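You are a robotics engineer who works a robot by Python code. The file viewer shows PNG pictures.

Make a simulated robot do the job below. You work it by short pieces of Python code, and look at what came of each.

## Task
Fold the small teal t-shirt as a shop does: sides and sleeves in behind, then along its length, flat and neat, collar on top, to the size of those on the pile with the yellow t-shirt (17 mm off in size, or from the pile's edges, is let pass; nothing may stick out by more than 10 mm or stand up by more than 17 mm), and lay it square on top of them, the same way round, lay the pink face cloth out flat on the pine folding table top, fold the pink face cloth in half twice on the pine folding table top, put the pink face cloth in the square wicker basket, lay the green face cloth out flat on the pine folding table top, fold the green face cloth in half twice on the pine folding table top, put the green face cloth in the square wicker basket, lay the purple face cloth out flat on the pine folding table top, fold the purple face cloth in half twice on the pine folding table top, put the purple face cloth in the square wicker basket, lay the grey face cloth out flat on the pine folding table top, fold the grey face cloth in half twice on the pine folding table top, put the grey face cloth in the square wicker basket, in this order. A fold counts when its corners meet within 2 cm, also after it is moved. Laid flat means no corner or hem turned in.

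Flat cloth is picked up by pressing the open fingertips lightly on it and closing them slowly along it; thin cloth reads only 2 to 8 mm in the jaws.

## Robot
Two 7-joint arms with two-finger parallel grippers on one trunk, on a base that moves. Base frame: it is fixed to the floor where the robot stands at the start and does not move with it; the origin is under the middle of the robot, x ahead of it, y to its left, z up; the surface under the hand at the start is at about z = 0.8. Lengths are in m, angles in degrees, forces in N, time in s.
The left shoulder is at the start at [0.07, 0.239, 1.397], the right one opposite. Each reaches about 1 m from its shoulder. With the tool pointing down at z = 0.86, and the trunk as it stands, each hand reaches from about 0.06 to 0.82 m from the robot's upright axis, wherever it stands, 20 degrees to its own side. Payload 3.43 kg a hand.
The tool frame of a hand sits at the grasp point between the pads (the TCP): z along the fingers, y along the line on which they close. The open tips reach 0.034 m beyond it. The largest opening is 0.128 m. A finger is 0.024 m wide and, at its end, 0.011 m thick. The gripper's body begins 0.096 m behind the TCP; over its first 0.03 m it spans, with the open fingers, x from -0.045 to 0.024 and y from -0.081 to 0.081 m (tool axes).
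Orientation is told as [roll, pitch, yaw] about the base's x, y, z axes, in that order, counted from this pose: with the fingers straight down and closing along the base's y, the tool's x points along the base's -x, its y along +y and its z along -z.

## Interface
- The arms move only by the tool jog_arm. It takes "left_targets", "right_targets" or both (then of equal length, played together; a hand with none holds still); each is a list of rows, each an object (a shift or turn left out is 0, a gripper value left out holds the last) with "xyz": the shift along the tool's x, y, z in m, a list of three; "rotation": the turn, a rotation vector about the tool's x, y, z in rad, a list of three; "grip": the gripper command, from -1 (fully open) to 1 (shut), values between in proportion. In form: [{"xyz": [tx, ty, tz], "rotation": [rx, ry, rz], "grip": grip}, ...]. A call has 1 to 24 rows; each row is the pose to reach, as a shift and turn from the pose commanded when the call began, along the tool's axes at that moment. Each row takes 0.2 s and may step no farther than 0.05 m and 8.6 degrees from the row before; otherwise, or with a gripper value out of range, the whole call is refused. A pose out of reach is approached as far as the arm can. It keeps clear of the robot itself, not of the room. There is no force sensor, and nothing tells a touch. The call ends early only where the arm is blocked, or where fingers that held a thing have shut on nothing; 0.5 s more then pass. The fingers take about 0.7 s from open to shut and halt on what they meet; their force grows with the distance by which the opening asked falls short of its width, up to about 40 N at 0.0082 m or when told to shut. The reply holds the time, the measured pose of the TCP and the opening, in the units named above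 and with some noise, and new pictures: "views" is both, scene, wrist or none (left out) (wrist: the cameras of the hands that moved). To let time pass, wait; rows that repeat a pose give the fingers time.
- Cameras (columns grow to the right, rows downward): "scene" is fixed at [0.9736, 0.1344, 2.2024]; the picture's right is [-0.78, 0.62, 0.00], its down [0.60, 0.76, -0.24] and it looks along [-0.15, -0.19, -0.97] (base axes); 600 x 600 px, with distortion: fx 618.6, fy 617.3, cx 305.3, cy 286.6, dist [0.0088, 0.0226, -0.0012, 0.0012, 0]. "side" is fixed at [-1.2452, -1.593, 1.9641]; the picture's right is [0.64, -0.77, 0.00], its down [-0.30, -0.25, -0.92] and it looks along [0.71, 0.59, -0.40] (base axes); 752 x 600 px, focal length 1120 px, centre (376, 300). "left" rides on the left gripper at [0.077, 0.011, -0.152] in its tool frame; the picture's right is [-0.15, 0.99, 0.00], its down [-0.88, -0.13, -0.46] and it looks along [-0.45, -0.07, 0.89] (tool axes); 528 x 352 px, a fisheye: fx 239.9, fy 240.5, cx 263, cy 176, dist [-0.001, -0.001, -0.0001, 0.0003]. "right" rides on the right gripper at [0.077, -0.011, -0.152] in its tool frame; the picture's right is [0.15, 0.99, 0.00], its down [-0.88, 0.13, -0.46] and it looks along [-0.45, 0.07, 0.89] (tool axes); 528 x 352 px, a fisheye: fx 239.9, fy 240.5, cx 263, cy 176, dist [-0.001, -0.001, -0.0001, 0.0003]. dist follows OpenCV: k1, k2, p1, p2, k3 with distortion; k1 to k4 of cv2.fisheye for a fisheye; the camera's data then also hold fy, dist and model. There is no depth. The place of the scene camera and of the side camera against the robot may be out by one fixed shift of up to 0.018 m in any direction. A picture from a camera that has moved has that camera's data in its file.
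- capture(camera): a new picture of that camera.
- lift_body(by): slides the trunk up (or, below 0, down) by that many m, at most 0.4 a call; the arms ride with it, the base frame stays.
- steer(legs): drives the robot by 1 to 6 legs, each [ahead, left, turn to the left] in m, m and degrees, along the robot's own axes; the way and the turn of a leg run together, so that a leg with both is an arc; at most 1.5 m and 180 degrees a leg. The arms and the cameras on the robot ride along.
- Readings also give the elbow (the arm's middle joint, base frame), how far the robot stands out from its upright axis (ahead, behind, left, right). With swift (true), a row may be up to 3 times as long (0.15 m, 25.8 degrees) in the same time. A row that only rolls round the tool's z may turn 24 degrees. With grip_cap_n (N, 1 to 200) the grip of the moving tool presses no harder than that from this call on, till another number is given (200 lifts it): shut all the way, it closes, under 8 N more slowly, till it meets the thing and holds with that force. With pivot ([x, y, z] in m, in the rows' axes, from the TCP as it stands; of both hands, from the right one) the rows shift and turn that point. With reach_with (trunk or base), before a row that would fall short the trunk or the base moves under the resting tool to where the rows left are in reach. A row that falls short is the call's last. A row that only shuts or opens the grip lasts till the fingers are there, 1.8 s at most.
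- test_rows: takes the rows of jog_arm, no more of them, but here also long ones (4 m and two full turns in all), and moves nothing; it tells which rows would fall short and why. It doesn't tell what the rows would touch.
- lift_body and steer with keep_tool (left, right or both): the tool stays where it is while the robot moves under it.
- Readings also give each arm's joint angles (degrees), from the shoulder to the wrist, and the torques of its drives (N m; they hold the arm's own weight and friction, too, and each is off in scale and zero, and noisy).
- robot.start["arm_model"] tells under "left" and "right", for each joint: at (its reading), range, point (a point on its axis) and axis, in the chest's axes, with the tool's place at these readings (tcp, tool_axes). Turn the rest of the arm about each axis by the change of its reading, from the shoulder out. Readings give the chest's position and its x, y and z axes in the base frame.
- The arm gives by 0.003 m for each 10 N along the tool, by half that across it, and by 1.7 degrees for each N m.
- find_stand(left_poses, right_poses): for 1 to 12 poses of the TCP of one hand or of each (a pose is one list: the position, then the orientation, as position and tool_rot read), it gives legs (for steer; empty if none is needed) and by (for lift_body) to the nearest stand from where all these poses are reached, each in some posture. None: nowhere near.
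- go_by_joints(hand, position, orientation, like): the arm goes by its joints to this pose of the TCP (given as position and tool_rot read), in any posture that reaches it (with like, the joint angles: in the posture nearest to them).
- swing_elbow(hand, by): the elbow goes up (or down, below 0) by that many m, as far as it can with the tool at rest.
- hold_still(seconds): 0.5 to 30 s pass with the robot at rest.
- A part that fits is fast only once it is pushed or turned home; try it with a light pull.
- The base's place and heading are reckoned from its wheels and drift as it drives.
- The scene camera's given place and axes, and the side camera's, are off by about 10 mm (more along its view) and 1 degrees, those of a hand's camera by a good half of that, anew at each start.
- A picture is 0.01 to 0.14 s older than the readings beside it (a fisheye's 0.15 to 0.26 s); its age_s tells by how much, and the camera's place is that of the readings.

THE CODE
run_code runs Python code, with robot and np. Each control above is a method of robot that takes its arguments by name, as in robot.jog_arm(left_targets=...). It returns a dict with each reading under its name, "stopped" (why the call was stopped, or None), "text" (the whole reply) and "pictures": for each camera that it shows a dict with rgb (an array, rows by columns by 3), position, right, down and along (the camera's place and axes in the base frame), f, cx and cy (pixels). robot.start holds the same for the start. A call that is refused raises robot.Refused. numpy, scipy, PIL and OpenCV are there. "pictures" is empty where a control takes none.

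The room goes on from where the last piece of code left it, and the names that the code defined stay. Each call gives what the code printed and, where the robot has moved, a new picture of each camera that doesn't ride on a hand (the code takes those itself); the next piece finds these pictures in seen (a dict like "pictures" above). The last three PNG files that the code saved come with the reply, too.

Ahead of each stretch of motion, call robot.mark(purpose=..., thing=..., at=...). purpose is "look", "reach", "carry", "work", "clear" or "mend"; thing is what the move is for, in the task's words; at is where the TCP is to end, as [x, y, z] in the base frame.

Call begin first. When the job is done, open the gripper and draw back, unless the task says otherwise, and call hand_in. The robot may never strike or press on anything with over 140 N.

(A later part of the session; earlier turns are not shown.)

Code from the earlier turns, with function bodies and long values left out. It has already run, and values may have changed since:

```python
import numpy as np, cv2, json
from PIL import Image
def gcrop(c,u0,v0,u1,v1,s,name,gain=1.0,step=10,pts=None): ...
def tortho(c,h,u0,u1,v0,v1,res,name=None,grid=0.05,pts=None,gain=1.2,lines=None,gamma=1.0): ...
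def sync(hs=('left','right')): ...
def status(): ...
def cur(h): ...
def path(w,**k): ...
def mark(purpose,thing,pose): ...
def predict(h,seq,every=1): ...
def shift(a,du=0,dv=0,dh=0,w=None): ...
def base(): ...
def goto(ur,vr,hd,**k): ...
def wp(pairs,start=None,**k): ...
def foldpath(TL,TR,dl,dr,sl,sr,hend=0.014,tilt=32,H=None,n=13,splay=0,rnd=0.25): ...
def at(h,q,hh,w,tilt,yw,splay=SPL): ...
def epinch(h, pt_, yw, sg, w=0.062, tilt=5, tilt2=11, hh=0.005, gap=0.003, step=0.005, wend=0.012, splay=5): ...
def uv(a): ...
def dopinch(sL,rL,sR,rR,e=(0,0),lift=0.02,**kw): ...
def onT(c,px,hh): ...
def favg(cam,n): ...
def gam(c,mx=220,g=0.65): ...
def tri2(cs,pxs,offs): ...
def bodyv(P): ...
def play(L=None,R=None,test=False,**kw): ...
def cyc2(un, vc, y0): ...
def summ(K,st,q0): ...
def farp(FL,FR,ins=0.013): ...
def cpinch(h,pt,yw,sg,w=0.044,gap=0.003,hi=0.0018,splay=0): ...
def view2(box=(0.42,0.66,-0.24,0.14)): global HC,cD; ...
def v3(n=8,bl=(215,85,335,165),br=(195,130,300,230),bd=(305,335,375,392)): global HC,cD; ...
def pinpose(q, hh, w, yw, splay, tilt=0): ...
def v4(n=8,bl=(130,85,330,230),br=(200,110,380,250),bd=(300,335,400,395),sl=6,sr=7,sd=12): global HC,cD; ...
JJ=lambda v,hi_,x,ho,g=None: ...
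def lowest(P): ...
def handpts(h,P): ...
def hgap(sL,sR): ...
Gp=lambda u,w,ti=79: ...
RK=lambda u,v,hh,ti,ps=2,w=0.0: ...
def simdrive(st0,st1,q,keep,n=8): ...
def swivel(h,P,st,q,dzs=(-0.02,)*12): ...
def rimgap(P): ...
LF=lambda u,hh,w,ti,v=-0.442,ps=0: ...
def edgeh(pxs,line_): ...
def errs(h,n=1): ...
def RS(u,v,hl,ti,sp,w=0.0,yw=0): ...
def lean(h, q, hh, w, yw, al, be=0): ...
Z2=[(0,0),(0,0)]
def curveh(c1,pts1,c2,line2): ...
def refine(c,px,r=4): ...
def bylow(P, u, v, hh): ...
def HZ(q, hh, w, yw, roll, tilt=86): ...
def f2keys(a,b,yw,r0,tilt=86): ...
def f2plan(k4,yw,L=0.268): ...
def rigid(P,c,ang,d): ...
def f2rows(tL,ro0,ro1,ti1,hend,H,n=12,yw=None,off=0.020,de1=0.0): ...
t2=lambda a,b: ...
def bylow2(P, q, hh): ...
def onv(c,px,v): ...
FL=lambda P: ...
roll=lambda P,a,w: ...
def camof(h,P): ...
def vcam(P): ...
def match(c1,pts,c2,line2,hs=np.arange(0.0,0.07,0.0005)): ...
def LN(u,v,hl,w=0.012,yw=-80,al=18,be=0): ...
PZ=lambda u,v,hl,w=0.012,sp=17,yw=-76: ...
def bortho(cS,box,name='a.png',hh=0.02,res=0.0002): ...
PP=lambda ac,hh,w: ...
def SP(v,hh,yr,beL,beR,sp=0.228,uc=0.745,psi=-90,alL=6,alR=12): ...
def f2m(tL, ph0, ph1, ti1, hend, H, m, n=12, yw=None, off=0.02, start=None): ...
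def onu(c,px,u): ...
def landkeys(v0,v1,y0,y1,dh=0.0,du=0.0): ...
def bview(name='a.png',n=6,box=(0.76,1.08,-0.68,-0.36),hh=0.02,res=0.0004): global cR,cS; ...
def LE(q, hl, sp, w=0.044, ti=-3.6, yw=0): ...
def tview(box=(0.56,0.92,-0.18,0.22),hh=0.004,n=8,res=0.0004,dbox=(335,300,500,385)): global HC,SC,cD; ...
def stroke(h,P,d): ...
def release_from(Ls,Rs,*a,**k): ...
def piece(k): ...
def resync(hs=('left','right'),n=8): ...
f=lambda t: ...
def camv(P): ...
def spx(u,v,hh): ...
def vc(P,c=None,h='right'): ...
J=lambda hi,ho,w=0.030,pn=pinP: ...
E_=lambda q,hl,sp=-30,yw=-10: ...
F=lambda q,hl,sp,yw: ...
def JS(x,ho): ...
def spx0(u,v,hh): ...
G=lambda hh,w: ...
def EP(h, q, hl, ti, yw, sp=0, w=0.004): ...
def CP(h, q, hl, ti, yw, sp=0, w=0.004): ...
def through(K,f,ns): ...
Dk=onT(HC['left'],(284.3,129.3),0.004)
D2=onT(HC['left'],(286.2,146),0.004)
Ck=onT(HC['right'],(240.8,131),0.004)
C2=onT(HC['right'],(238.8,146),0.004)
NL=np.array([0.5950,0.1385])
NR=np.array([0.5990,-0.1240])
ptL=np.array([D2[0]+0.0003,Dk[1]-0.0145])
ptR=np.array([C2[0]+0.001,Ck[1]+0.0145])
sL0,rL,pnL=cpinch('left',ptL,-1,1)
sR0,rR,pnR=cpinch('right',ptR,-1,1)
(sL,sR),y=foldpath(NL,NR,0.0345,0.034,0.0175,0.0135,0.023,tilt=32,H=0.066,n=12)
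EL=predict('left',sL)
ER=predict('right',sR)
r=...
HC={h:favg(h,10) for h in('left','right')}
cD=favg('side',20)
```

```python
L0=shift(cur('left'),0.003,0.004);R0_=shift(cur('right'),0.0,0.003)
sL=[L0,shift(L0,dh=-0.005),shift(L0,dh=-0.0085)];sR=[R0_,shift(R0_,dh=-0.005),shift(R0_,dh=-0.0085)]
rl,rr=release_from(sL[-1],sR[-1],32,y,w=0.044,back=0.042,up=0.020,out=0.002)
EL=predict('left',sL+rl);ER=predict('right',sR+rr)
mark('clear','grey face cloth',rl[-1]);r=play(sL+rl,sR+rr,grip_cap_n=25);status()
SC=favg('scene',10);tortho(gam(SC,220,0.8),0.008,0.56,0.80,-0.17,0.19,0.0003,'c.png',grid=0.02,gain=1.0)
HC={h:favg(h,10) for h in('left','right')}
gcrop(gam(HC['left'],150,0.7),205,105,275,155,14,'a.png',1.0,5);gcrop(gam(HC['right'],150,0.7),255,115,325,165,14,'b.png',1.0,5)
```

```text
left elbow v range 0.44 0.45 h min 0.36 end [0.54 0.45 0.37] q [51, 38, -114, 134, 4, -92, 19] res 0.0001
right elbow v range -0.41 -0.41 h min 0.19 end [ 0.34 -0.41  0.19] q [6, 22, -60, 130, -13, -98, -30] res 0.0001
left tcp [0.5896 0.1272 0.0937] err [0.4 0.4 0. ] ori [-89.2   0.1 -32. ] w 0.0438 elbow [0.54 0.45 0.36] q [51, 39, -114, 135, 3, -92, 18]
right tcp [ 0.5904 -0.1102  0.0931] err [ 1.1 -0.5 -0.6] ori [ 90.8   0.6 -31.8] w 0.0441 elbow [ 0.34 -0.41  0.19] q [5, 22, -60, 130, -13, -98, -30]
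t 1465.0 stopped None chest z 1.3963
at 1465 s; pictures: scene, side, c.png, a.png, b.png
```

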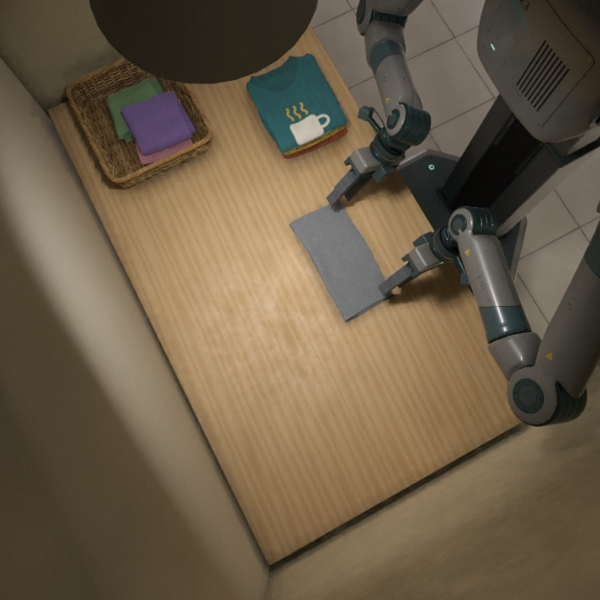

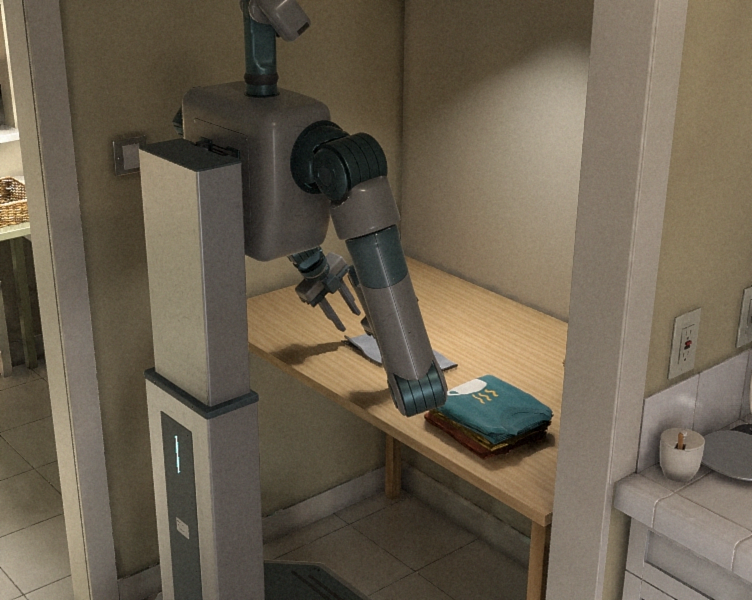

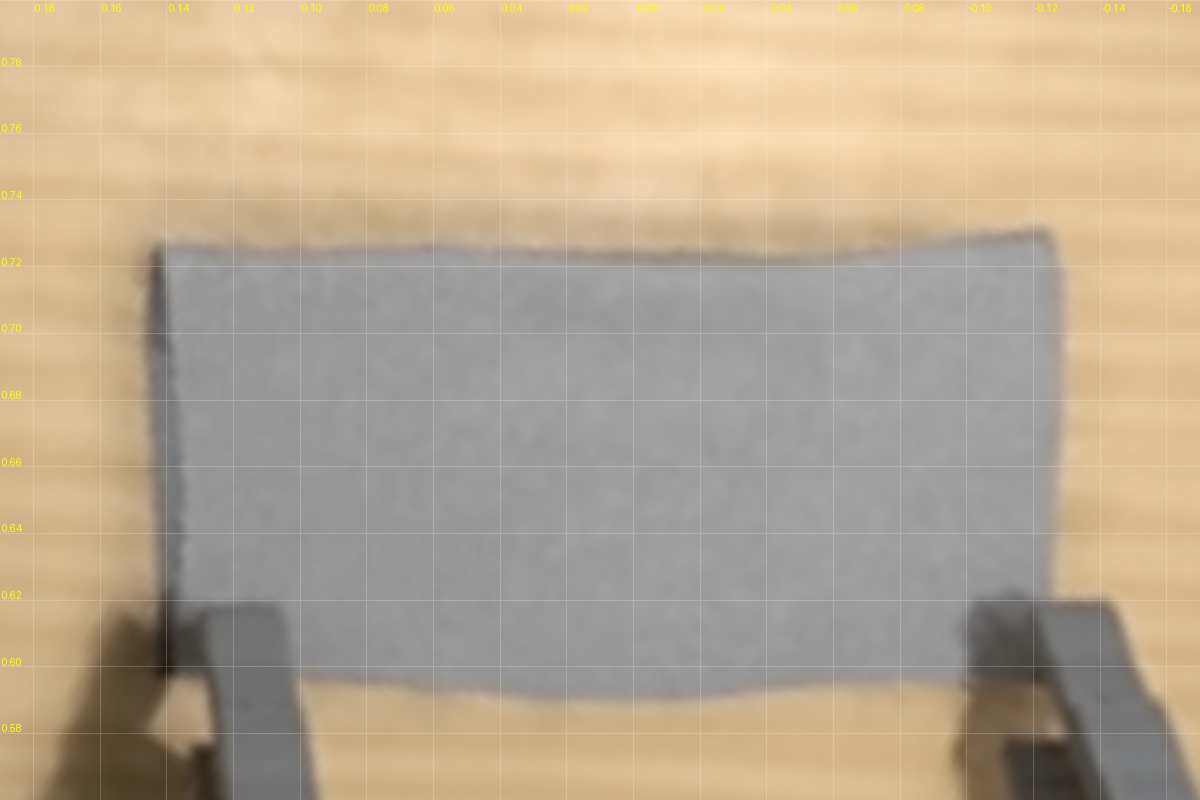

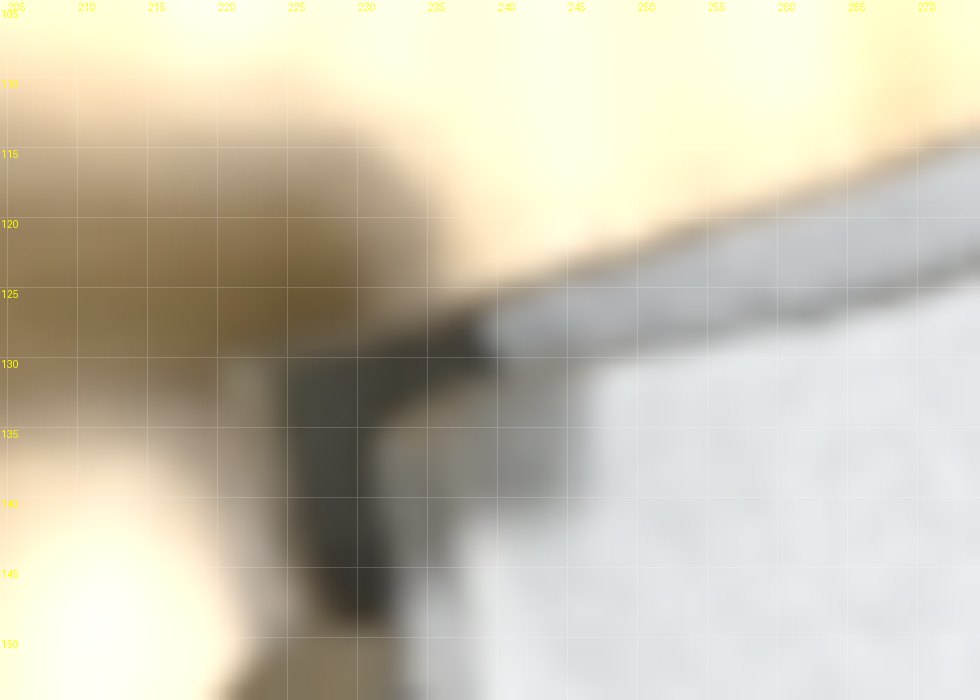

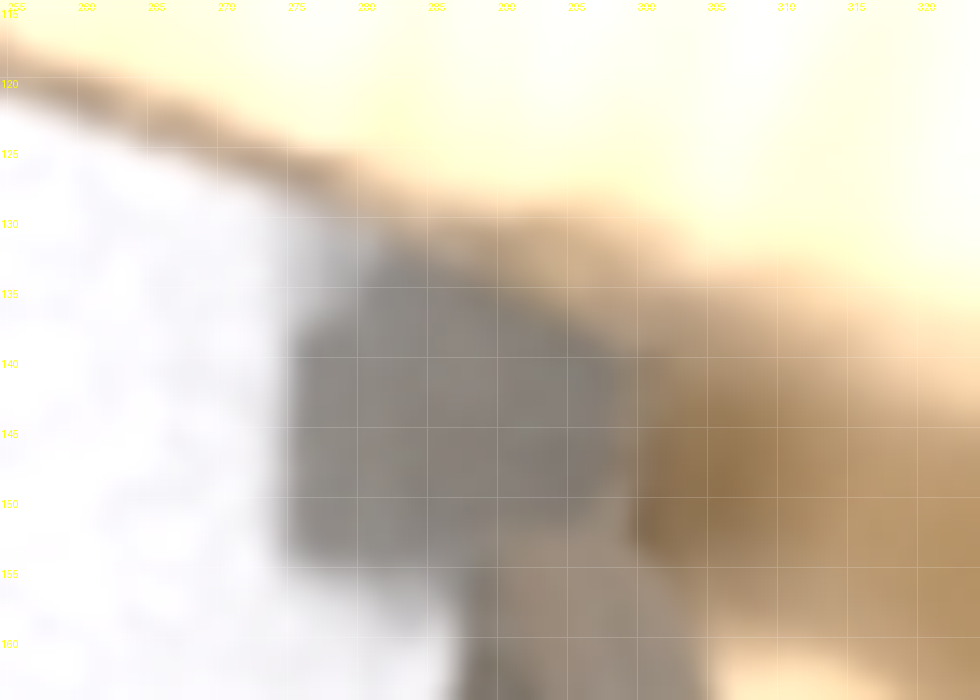

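```python
cD=favg('side',16);gcrop(gam(cD,200,0.8),335,322,385,362,20,'d.png',1.0,5)
print('L bottom',[onT(HC['left'],(222,130),h_).round(4) for h_ in(0.004,0.009)],'top',[onT(HC['left'],(231,135),h_).round(4) for h_ in(0.010,0.016,0.022)])
print('R top',[onT(HC['right'],(299.5,140),h_).round(4) for h_ in(0.008,0.012)])
kR0=np.array([0.5955,-0.1225]);y0=-0.2;YS=-7;e1=uv(YS);e2=uv(YS+90)
PL=at('left',kR0+uv(y0)*0.063+uv(y0+90)*0.212,0.0072,0.058,0,y0,0);PR=at('right',kR0+uv(y0)*0.063+uv(y0+90)*0.05,0.0072,0.058,0,y0,0)
sL,sR=wp([(shift(PL,dh=0.04),shift(PR,dh=0.04)),(shift(PL,dh=0.004),shift(PR,dh=0.004))],step=0.022,ang=6.5);sL+=[PL];sR+=[PR]
d=(-0.0425,-0.0675)
for t in (0.1,0.3,0.55,0.8,0.94,1.0):
    sL.append(rigid(PL,kR0,(YS-y0)*t,np.array(d)*t));sR.append(rigid(PR,kR0,(YS-y0)*t,np.array(d)*t))
EL=predict('left',sL);ER=predict('right',sR);print(hgap(sL,sR).min(),len(sL),base());r=play(sL,sR,test=True)
```

```text
L bottom [array([0.5988, 0.1426, 0.004 ]), array([0.597 , 0.1439, 0.009 ])] top [array([0.6049, 0.1366, 0.01  ]), array([0.6025, 0.1385, 0.016 ]), array([0.6002, 0.1403, 0.022 ])]
R top [array([ 0.5975, -0.1214,  0.008 ]), array([ 0.5961, -0.1227,  0.012 ])]
left elbow v range 0.33 0.45 h min 0.37 end [0.62 0.33 0.39] q [60, 21, -106, 105, 55, -74, -5] res 0.0002
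right elbow v range -0.4 -0.32 h min 0.19 end [ 0.39 -0.38  0.2 ] q [11, 17, -40, 112, 21, -109, -36] res 0.0002
0.072 14 (np.float64(0.21139289226685873), np.float64(-0.03864345847667442), np.float64(0.9525696416601708))
test 14 rows: every row is in reach
at 1465 s; pictures: scene, side, d.png
```

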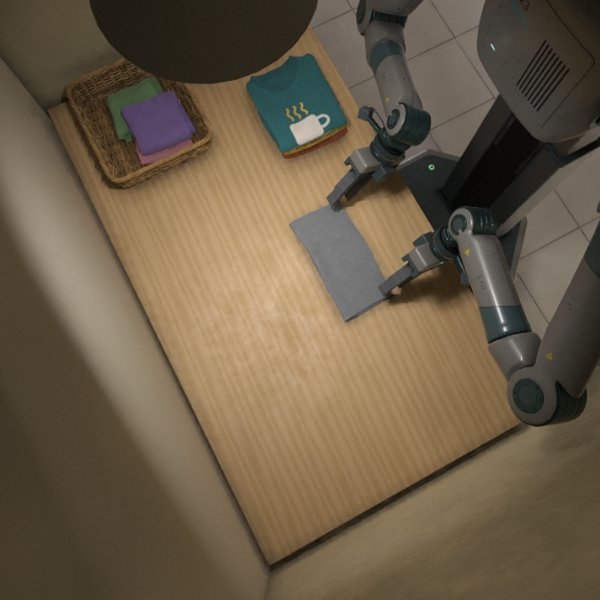

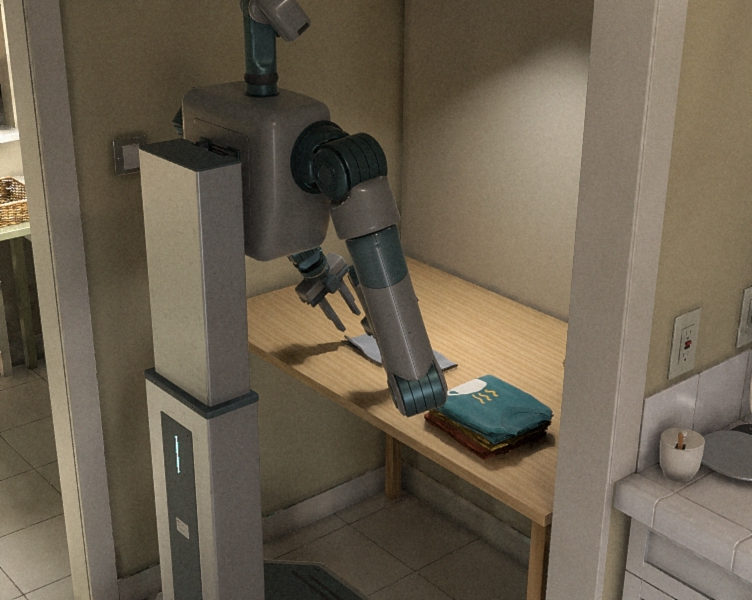

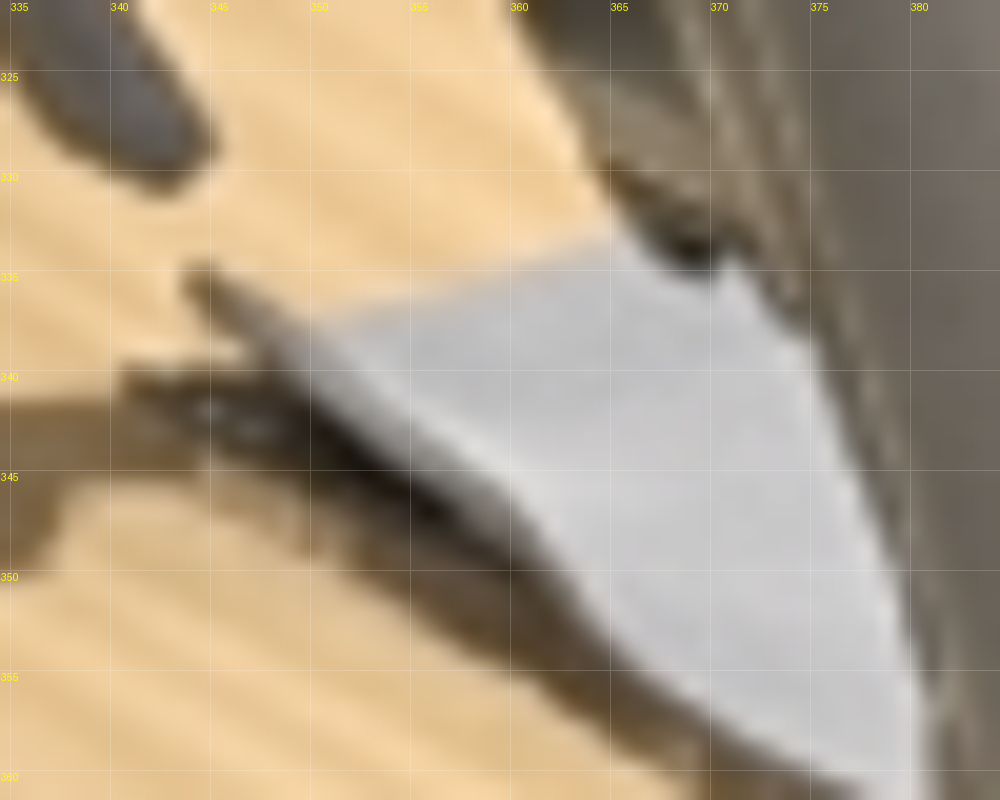

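```python
mark('work','grey face cloth',shift(sL[-1],-0.151))
r=play(sL,sR);status()
b0=base();goto(b0[0]-0.151,b0[1],0.75);status()
HC={h:favg(h,8) for h in('left','right')};cS=favg('scene',12)
tortho(gam(cS,215,1.0),0.008,0.36,0.60,-0.28,0.12,0.0003,'a.png',gain=1.0,grid=0.01)
gcrop(gam(HC['left'],210,0.75),140,60,380,220,4,'e.png',1.0,10)
gcrop(gam(HC['right'],210,0.75),140,60,380,220,4,'f.png',1.0,10)
```

```text
left tcp [0.6421 0.0137 0.0428] err [0.7 1.  1.6] ori [-96.8   0.3   0.2] w 0.0568 elbow [0.63 0.33 0.39] q [60, 21, -105, 106, 55, -75, -5]
right tcp [ 0.6232 -0.1463  0.0431] err [1.6 1.7 1.9] ori [83.1  0.5 -0.1] w 0.0571 elbow [ 0.39 -0.38  0.19] q [11, 17, -40, 113, 22, -109, -36]
t 1468.3 stopped None chest z 1.396
base [ 0.0602 -0.0376  0.9526] None
left tcp [0.4908 0.01   0.043 ] err [0. 0. 0.] ori [-97.    0.    0.1] w 0.0568 elbow [0.48 0.33 0.39] q [60, 21, -105, 106, 55, -75, -5]
right tcp [ 0.4712 -0.1495  0.0432] err [0. 0. 0.] ori [82.7  0.3 -0. ] w 0.0571 elbow [ 0.24 -0.38  0.19] q [11, 17, -40, 113, 22, -109, -36]
t 1470.0 stopped None chest z 1.3959
at 1470 s; pictures: scene, side, a.png, e.png, f.png
```

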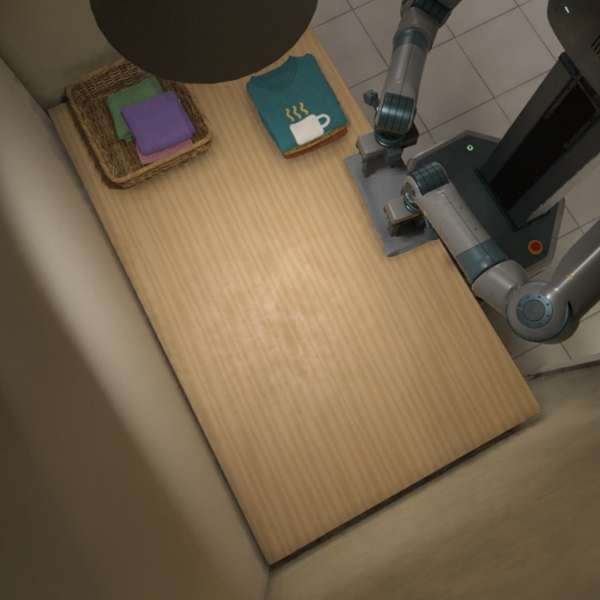

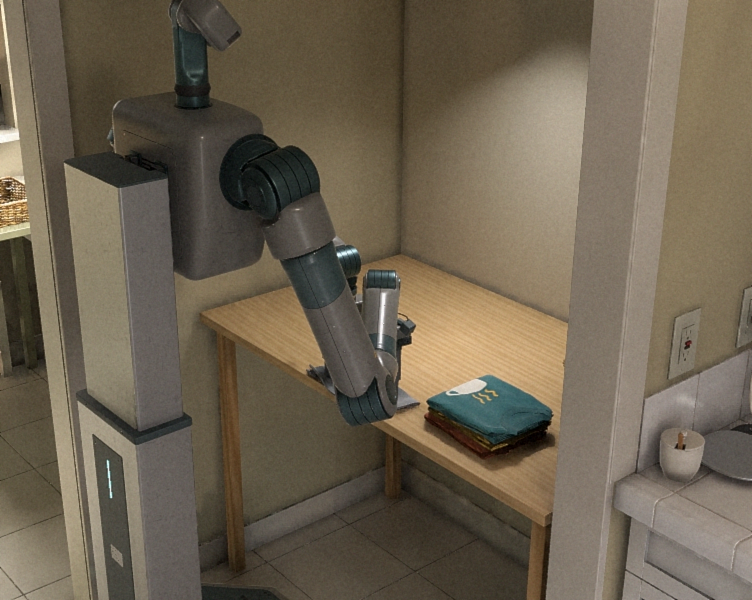

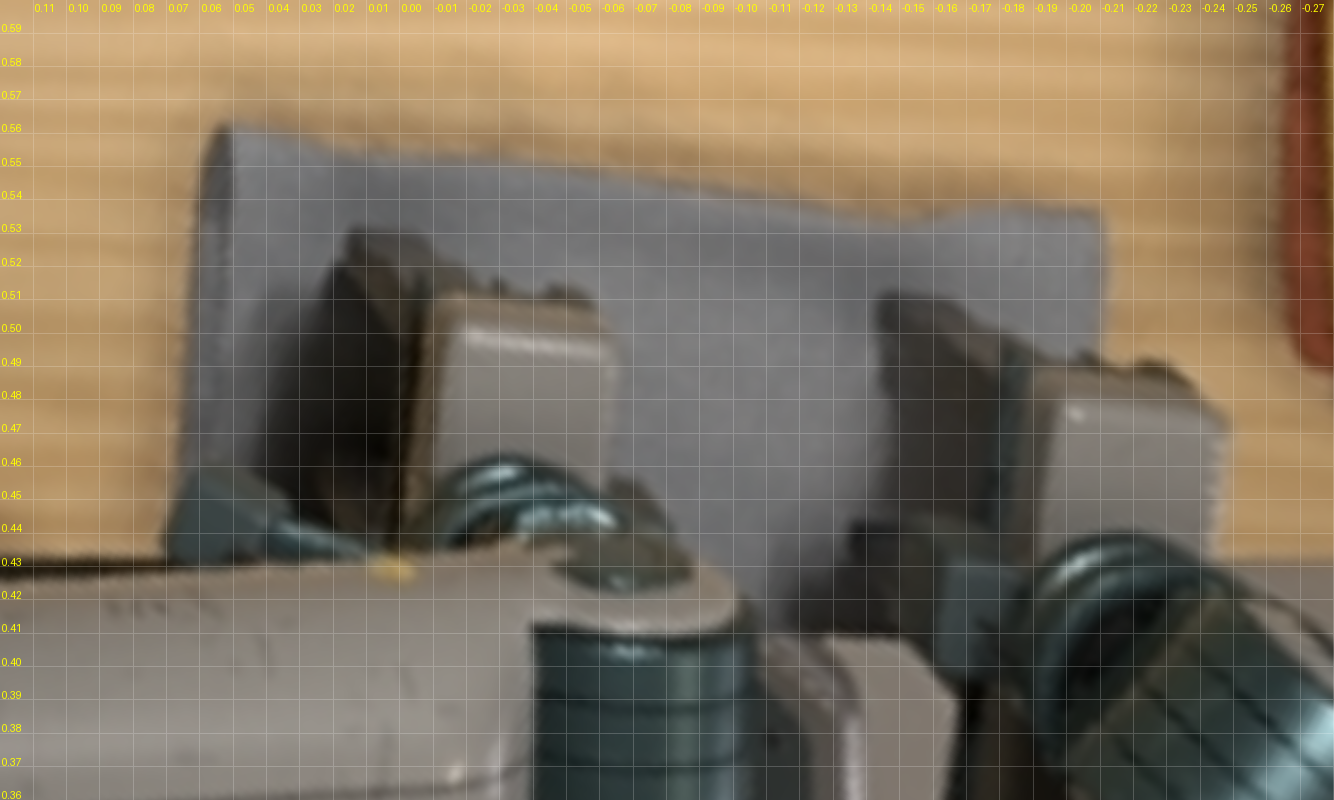

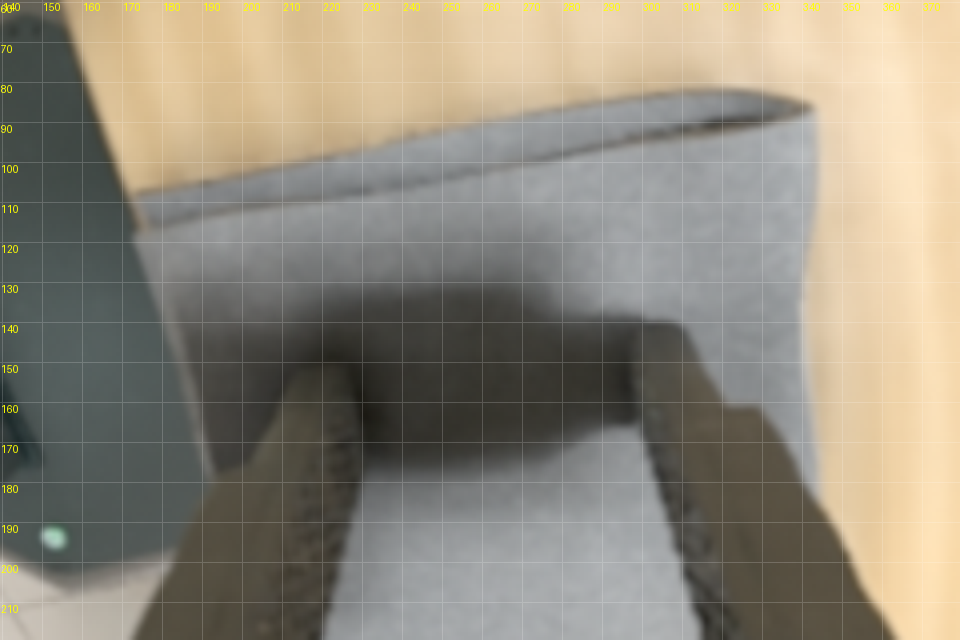

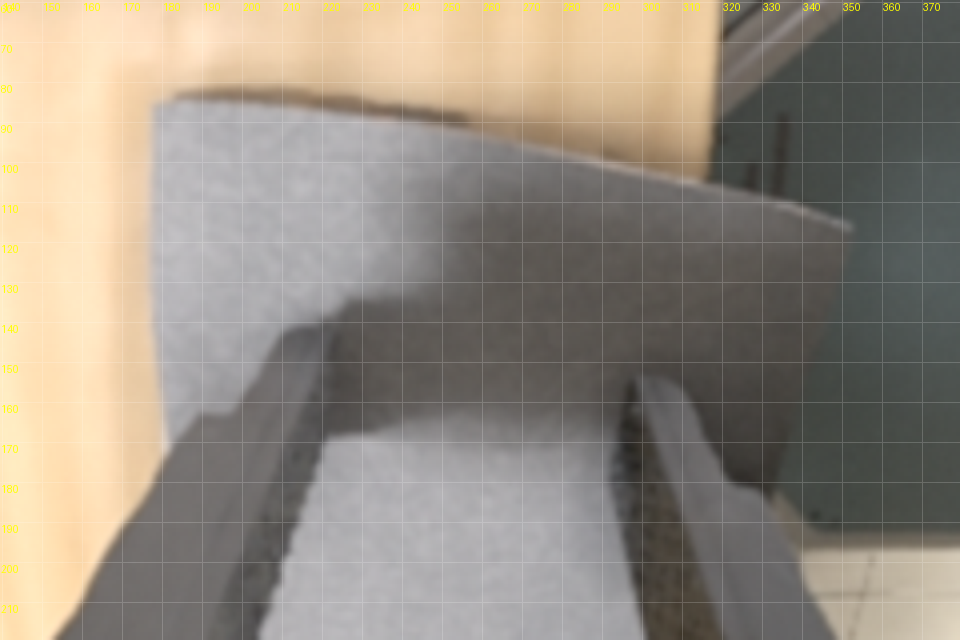

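```python
print('right top',[onT(HC['right'],(353,116),h_).round(4) for h_ in(0.006,0.012,0.018)])
print('table edge R',onT(HC['right'],(317,100),0.0013).round(4),'L',onT(HC['left'],(168.5,100),0.0013).round(4))
print('crease R',onT(HC['right'],(177.5,85),0.010).round(4),'R edge',onT(HC['right'],(215,85),0.008).round(4),onT(HC['right'],(235,88.5),0.008).round(4))
print('left bottom',onT(HC['left'],(173,107.5),0.005).round(4),'top',[onT(HC['left'],(172.5,118),h_).round(4) for h_ in(0.01,0.018)],'crease L',onT(HC['left'],(343,86),0.010).round(4),'L edge',onT(HC['left'],(295,84),0.004).round(4),onT(HC['left'],(295,95.5),0.012).round(4))
kR=np.array([0.400,-0.192]);ga=kR+e2*0.021;ga=ga+e1*(0.4222-ga[0])/e1[0];print(ga)
ptF=np.array([0.5045,-0.2090]);stL,rowsL,endL,pinF=epinch('left',ptF,YS+90,-1,w=0.047,splay=3,step=0.0045)
cL0,cR0=cur('left'),cur('right')
KR=[shift(cR0,dh=0.02),RK(0.46,-0.157,0.05,10,-8,0.052),RK(0.405,-0.164,0.062,48,-7,0.048),RK(0.37,-0.168,0.028,77,YS,0.047),HZ(ga-e1*0.047,0.009,0.046,YS,0,84)]
KL=[shift(cL0,dh=0.04),at('left',(0.505,-0.025),0.06,0.05,3,28,2),at('left',(0.51,-0.125),0.06,0.047,5,68,3),shift(stL,dh=0.035)]
sR=path([cR0]+KR,step=0.035,ang=8)
sL=[shift(cL0,dh=0.012),shift(cL0,dh=0.028)]+path([shift(cL0,dh=0.028),shift(cL0,0.004,0,0.045)]+KL[1:],step=0.035,ang=8)
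print(len(sL),len(sR),hgap(sL,sR),np.array([lowest(x) for x in sR]).round(3).tolist());EL=predict('left',sL);ER=predict('right',sR);r=play(sL,sR,test=True)
```

```text
right top [array([ 0.3972, -0.1908,  0.006 ]), array([ 0.3996, -0.1921,  0.012 ]), array([ 0.4021, -0.1933,  0.018 ])]
table edge R [ 0.4267 -0.2002  0.0013] L [0.4286 0.0783 0.0013]
crease R [ 0.5314 -0.2114  0.01  ] R edge [ 0.5033 -0.21    0.008 ] [ 0.4886 -0.2073  0.008 ]
left bottom [0.4317 0.0713 0.005 ] top [array([0.4302, 0.0638, 0.01  ]), array([0.4338, 0.0647, 0.018 ])] crease L [0.5648 0.0522 0.01  ] L edge [0.5295 0.0608 0.004 ] [0.5267 0.0534 0.012 ]
[ 0.4222     -0.17356811]
15 12 [0.071 0.077 0.078 0.064 0.052 0.046 0.071 0.09  0.102 0.101 0.103 0.102
 0.107 0.114 0.117] [[0.429, -0.157, 0.026], [0.423, -0.162, 0.039], [0.414, -0.165, 0.039], [0.406, -0.167, 0.038], [0.397, -0.169, 0.036], [0.389, -0.171, 0.033], [0.382, -0.173, 0.029], [0.376, -0.175, 0.022], [0.373, -0.153, 0.011], [0.369, -0.154, -0.0], [0.369, -0.155, -0.014], [0.373, -0.155, -0.025]]
left elbow v range 0.12 0.33 h min 0.32 end [0.44 0.12 0.32] q [49, -6, -87, 82, 45, -95, 79] res 0.0001
right elbow v range -0.46 -0.38 h min 0.2 end [ 0.05 -0.42  0.2 ] q [-13, 24, -73, 93, -93, -83, 23] res 0.0001
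test 15 rows: every row is in reach
at 1470 s; pictures: scene, side
```

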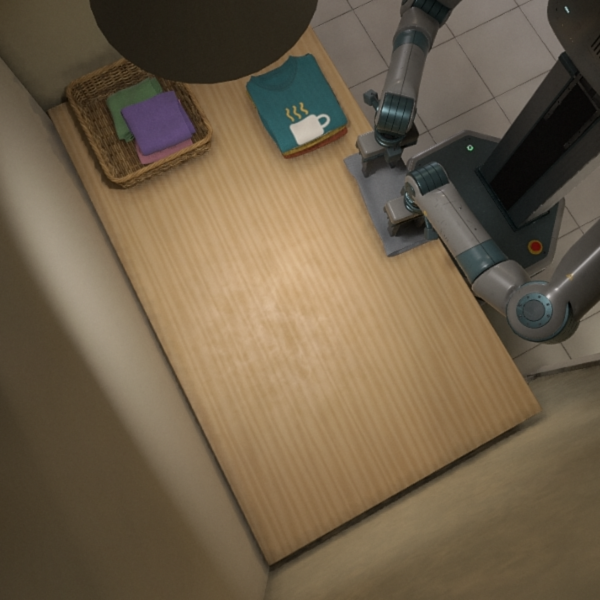

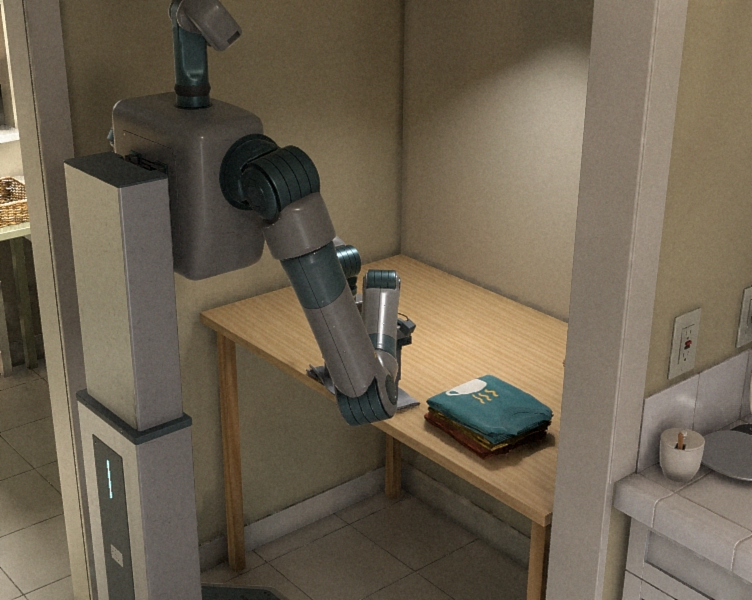

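```python
mark('reach','grey face cloth',HZ(ga,0.005,0,YS,0,86));r=play(sL,sR,grip_cap_n=20);status();sync()
HC={h:favg(h,8) for h in('left','right')}
gcrop(gam(HC['left'],200,0.7),170,10,350,200,5,'e.png',1.0,10)
gcrop(gam(HC['right'],200,0.7),190,70,340,230,6,'f.png',1.0,10)
```

```text
left tcp [ 0.5052 -0.1911  0.0714] err [ 0.3  0.2 -0.4] ori [-7.3  4.8 -3.5] w 0.0478 elbow [0.44 0.12 0.32] q [49, -6, -87, 83, 44, -96, 79]
right tcp [ 0.3417 -0.1639  0.0121] err [-0.3 -0.2 -0.5] ori [ 89.3  -7.  -84. ] w 0.0455 elbow [ 0.05 -0.42  0.2 ] q [-13, 24, -74, 92, -93, -83, 23]
t 1474.3 stopped None chest z 1.3961
at 1474 s; pictures: scene, side, e.png, f.png
```

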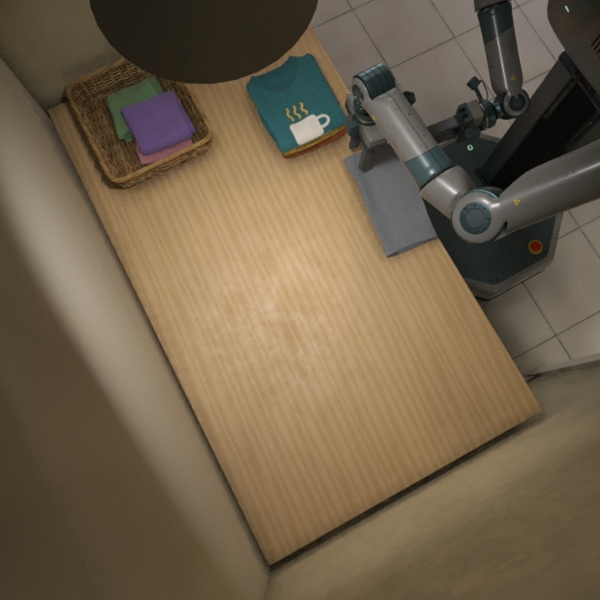

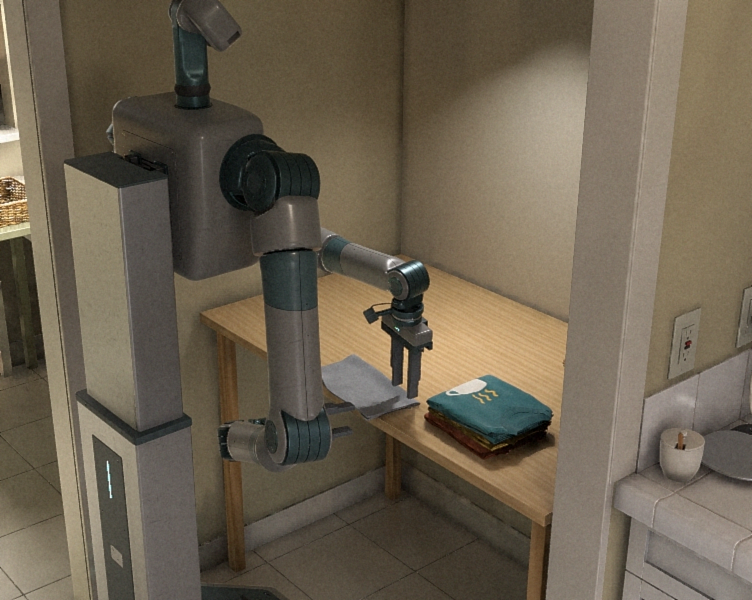

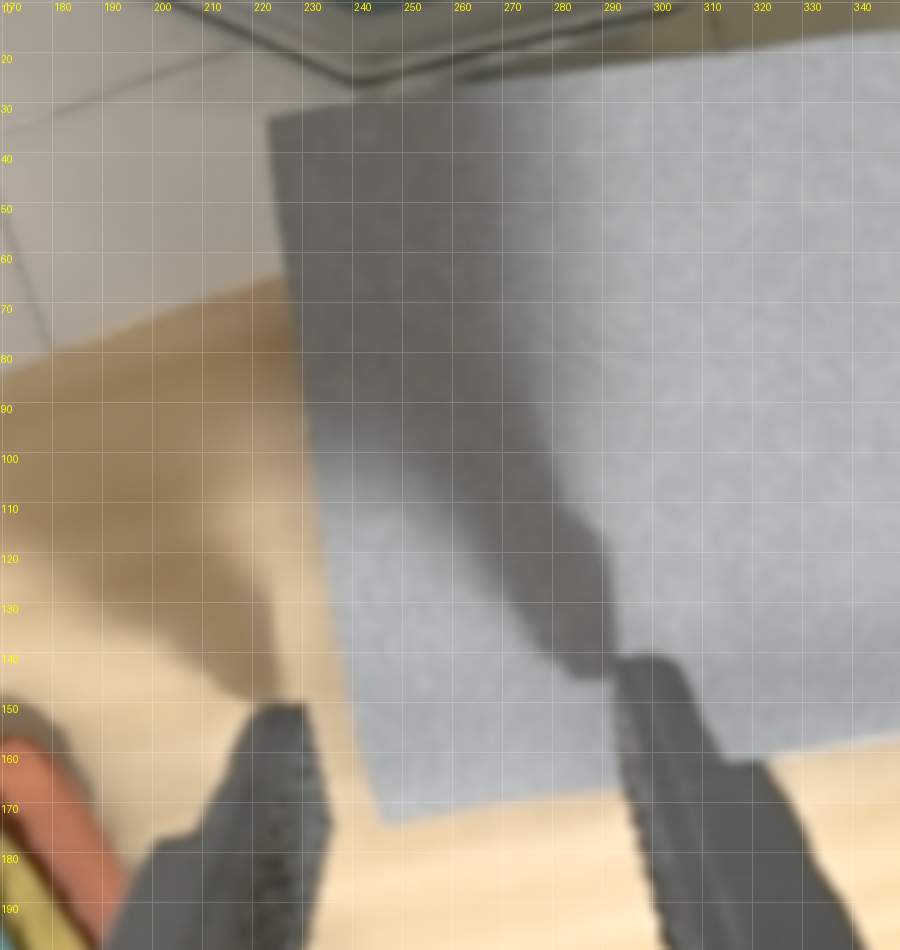

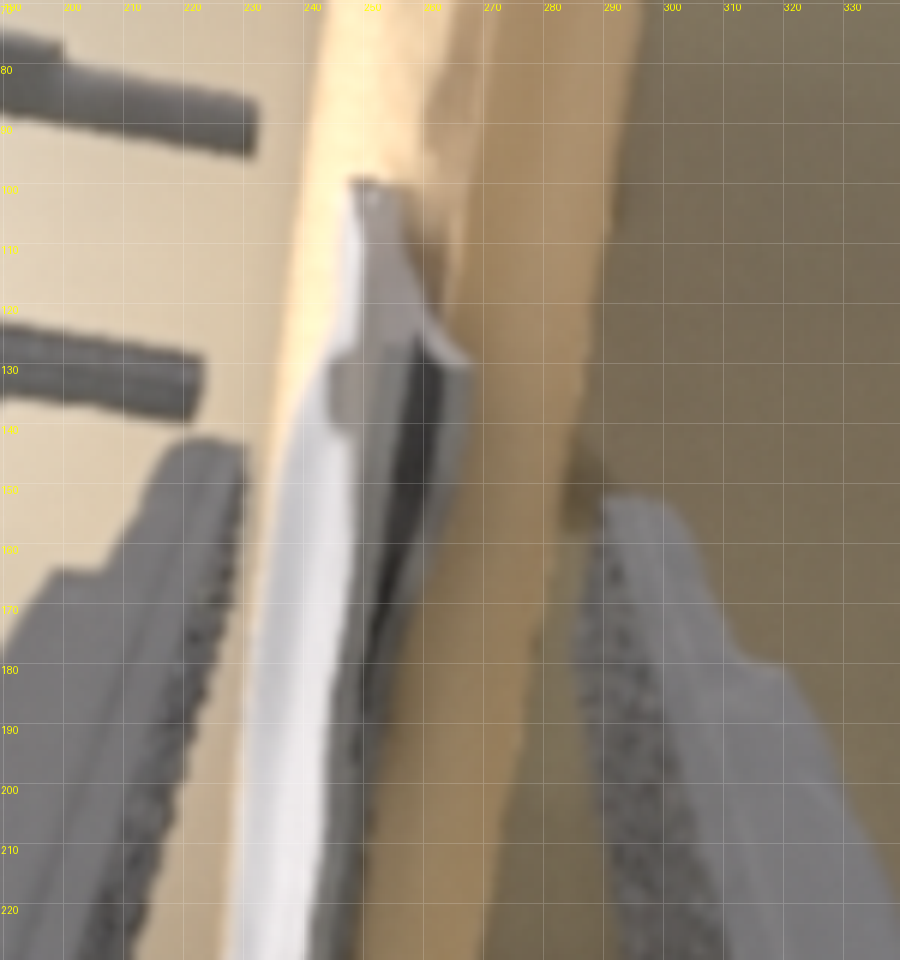

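```python
print('top',t2((223,33),(255.5,126)),'bottom',[onT(HC['right'],(266,130),h_).round(4) for h_ in(0.0,0.002,0.004)])
print('edge pts',[onT(HC['left'],p,h_).round(4) for p,h_ in[((226.5,62),0.009),((231.5,100),0.008),((238,140),0.009),((246,174.5),0.010),((285,168),0.012)]],'table',onT(HC['left'],(220,67),0.0013).round(4))
```

```text
top (array([ 0.4029, -0.1916,  0.0096]), [0.0014, 0.0014]) bottom [array([ 0.4023, -0.1908,  0.    ]), array([ 0.3901, -0.1927,  0.002 ]), array([ 0.3779, -0.1946,  0.004 ])]
edge pts [array([ 0.4272, -0.1947,  0.009 ]), array([ 0.4601, -0.2007,  0.008 ]), array([ 0.4969, -0.2065,  0.009 ]), array([ 0.5329, -0.2101,  0.01  ]), array([ 0.5369, -0.172 ,  0.012 ])] table [ 0.4298 -0.2018  0.0013]
at 1474 s; pictures: none, as the robot has not moved
```

```python
ga=np.array([0.4222,-0.1725])
G=lambda hh,w,ti=85:HZ(ga,hh,w,YS,0,ti)
sR=path([cur('right'),G(0.0075,0.046)],step=0.016)+[G(0.007,0.035),G(0.006,0.025),G(0.0055,0.015),G(0.005,0.0),G(0.005,0.0)]
ptF=np.array([0.5045,-0.2082]);stL,rowsL,endL,pinF=epinch('left',ptF,YS+90,-1,w=0.047,splay=3,step=0.0045)
sL=path([cur('left'),shift(stL,dh=0.022)],step=0.012)
sL=sL+[sL[-1]]*(len(sR)-len(sL)-2)+[shift(stL,dh=0.008),shift(stL,dh=0.001)]
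print(len(sL),len(sR),hgap(sL,sR).min(),pinF,len(rowsL),[lowest(p).round(4) for p in sR[3:5]])
mark('reach','grey face cloth',sR[-1]);r=play(sL,sR,grip_cap_n=20);status()
HC={h:favg(h,8) for h in('left','right')}
gcrop(gam(HC['left'],200,0.7),170,10,350,200,5,'e.png',1.0,10)
gcrop(gam(HC['right'],200,0.7),190,70,340,230,6,'f.png',1.0,10)
```

```text
9 9 0.07 [ 0.50986225 -0.16452797] 6 [array([ 0.4207, -0.1602, -0.0264]), array([ 0.4212, -0.1603, -0.0214])]
left tcp [ 0.5051 -0.1908  0.0393] err [ 0.2 -0.3  1.5] ori [-7.3  4.8 -3.5] w 0.0481 elbow [0.43 0.12 0.31] q [47, -7, -88, 78, 42, -92, 77]
right tcp [ 0.3891 -0.1687  0.0086] err [ 0.5 -0.3  0.6] ori [ 89.1  -7.  -85. ] w 0.0055 elbow [ 0.08 -0.42  0.2 ] q [-9, 24, -72, 91, -90, -81, 24]
t 1478.3 stopped None chest z 1.3962
at 1478 s; pictures: scene, side, e.png, f.png
```

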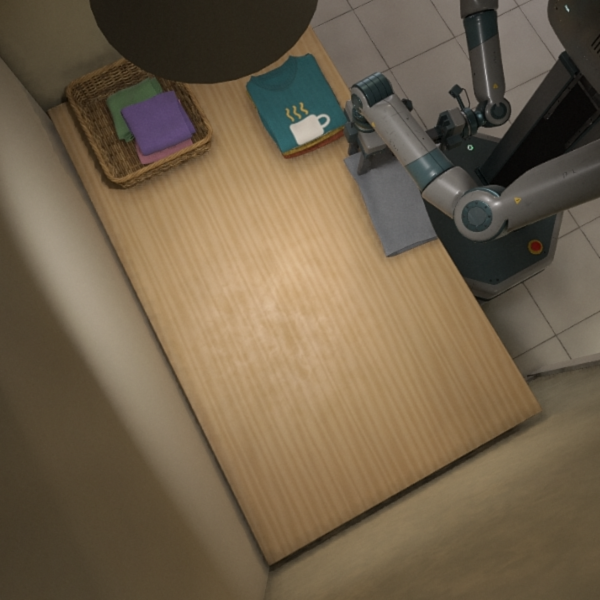

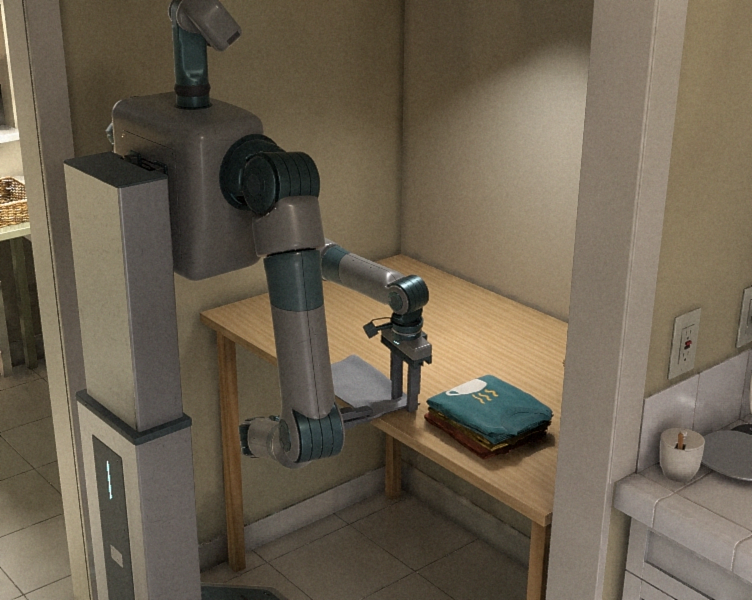

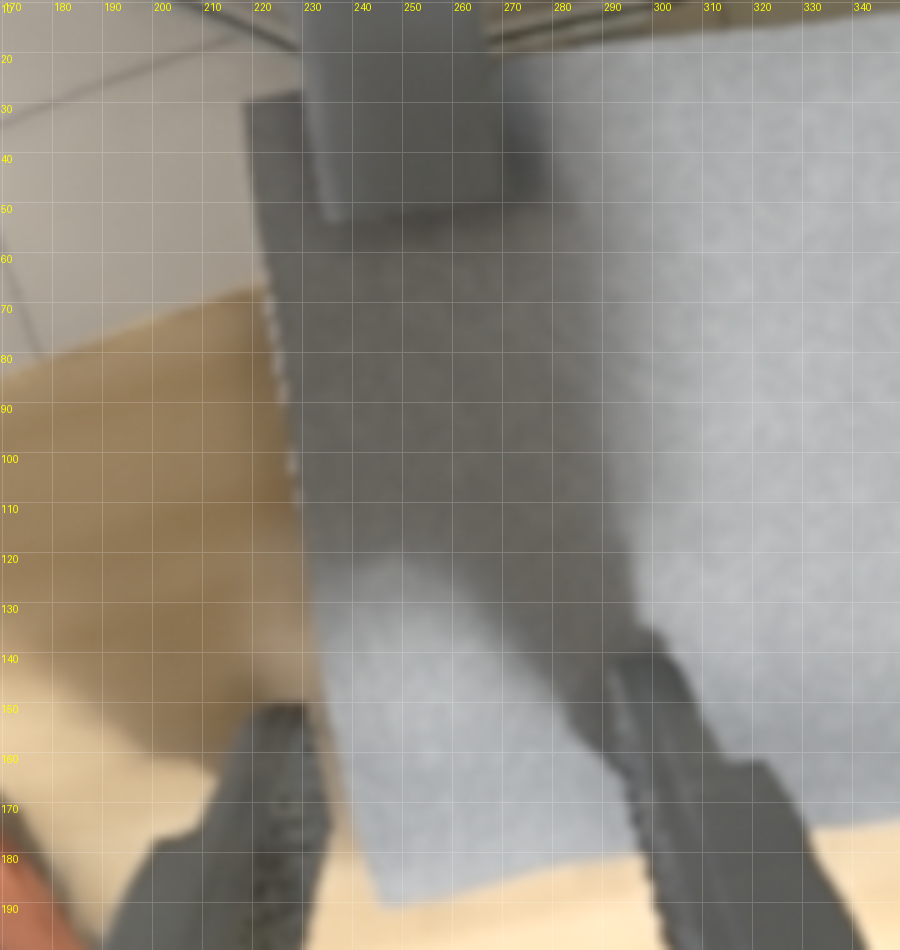

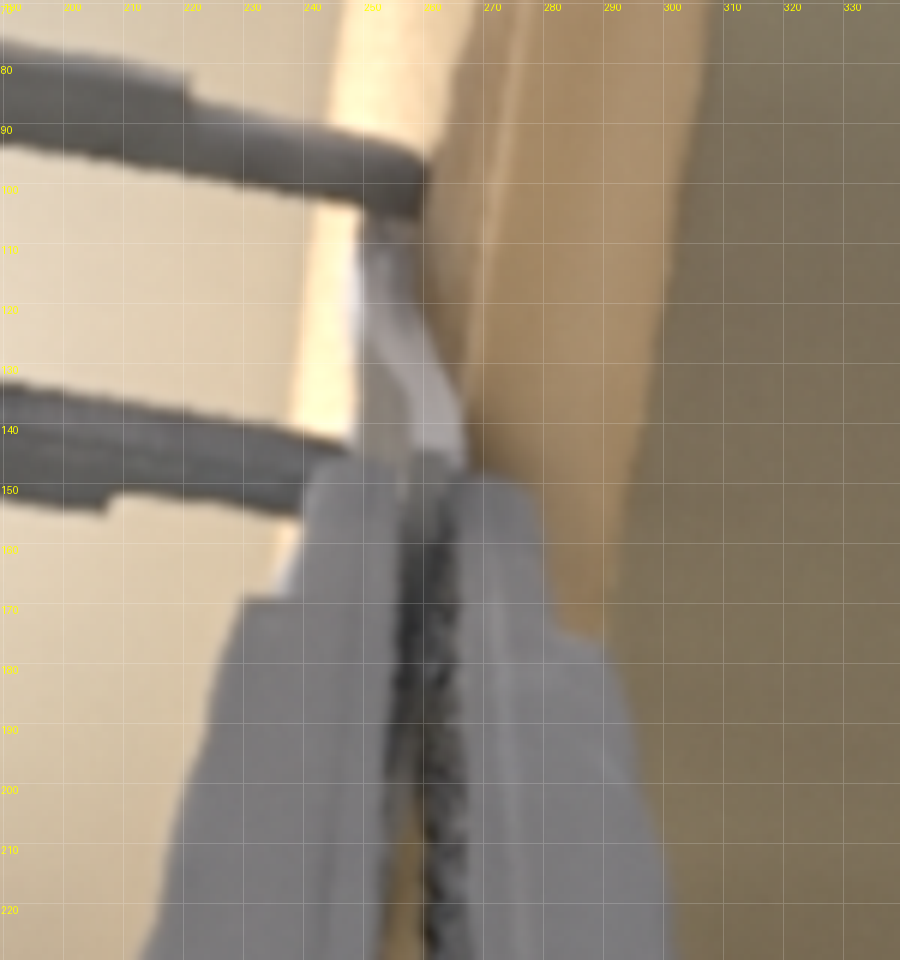

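```python
sL=[stL]+rowsL+endL+[endL[-1]]
n=len(sL);sR=[]
for i in range(n):
    ph=8.2*(i+1);x=ga+e2*0.023-e2*0.023*np.cos(np.radians(ph));sR.append(HZ(x,0.005+0.023*np.sin(np.radians(ph)),0,YS,ph,85-ph/82))
print(n,ph,hgap(sL,sR).min())
mark('work','grey face cloth',at('left',(0.53,0.015),0.02,0,-24,83,3))
r=play(sL,sR,grip_cap_n=20);status()
HC={h:favg(h,8) for h in('left','right')}
gcrop(gam(HC['left'],210,0.75),150,10,350,220,4,'e.png',1.0,10)
gcrop(gam(HC['right'],215,0.7),170,50,370,230,5,'f.png',1.0,10)
cS=favg('scene',10);tortho(gam(cS,215,1.0),0.006,0.40,0.60,-0.14,0.12,0.00025,'a.png',gain=1.0,grid=0.01)
```

```text
10 82.0 0.07
left tcp [ 0.5055 -0.1782  0.0401] err [-1.1 -1.6  2.9] ori [-7.6 10.3 -4.2] w 0.0116 elbow [0.43 0.11 0.31] q [47, -8, -90, 77, 42, -97, 78]
right tcp [ 0.3921 -0.1495  0.0312] err [ 1.1 -0.8 -0.1] ori [171.2  -7.  -83.8] w 0.0052 elbow [ 0.08 -0.42  0.2 ] q [-9, 23, -72, 96, -89, -80, -64]
t 1480.9 stopped None chest z 1.3964
at 1481 s; pictures: scene, side, e.png, f.png, a.png
```

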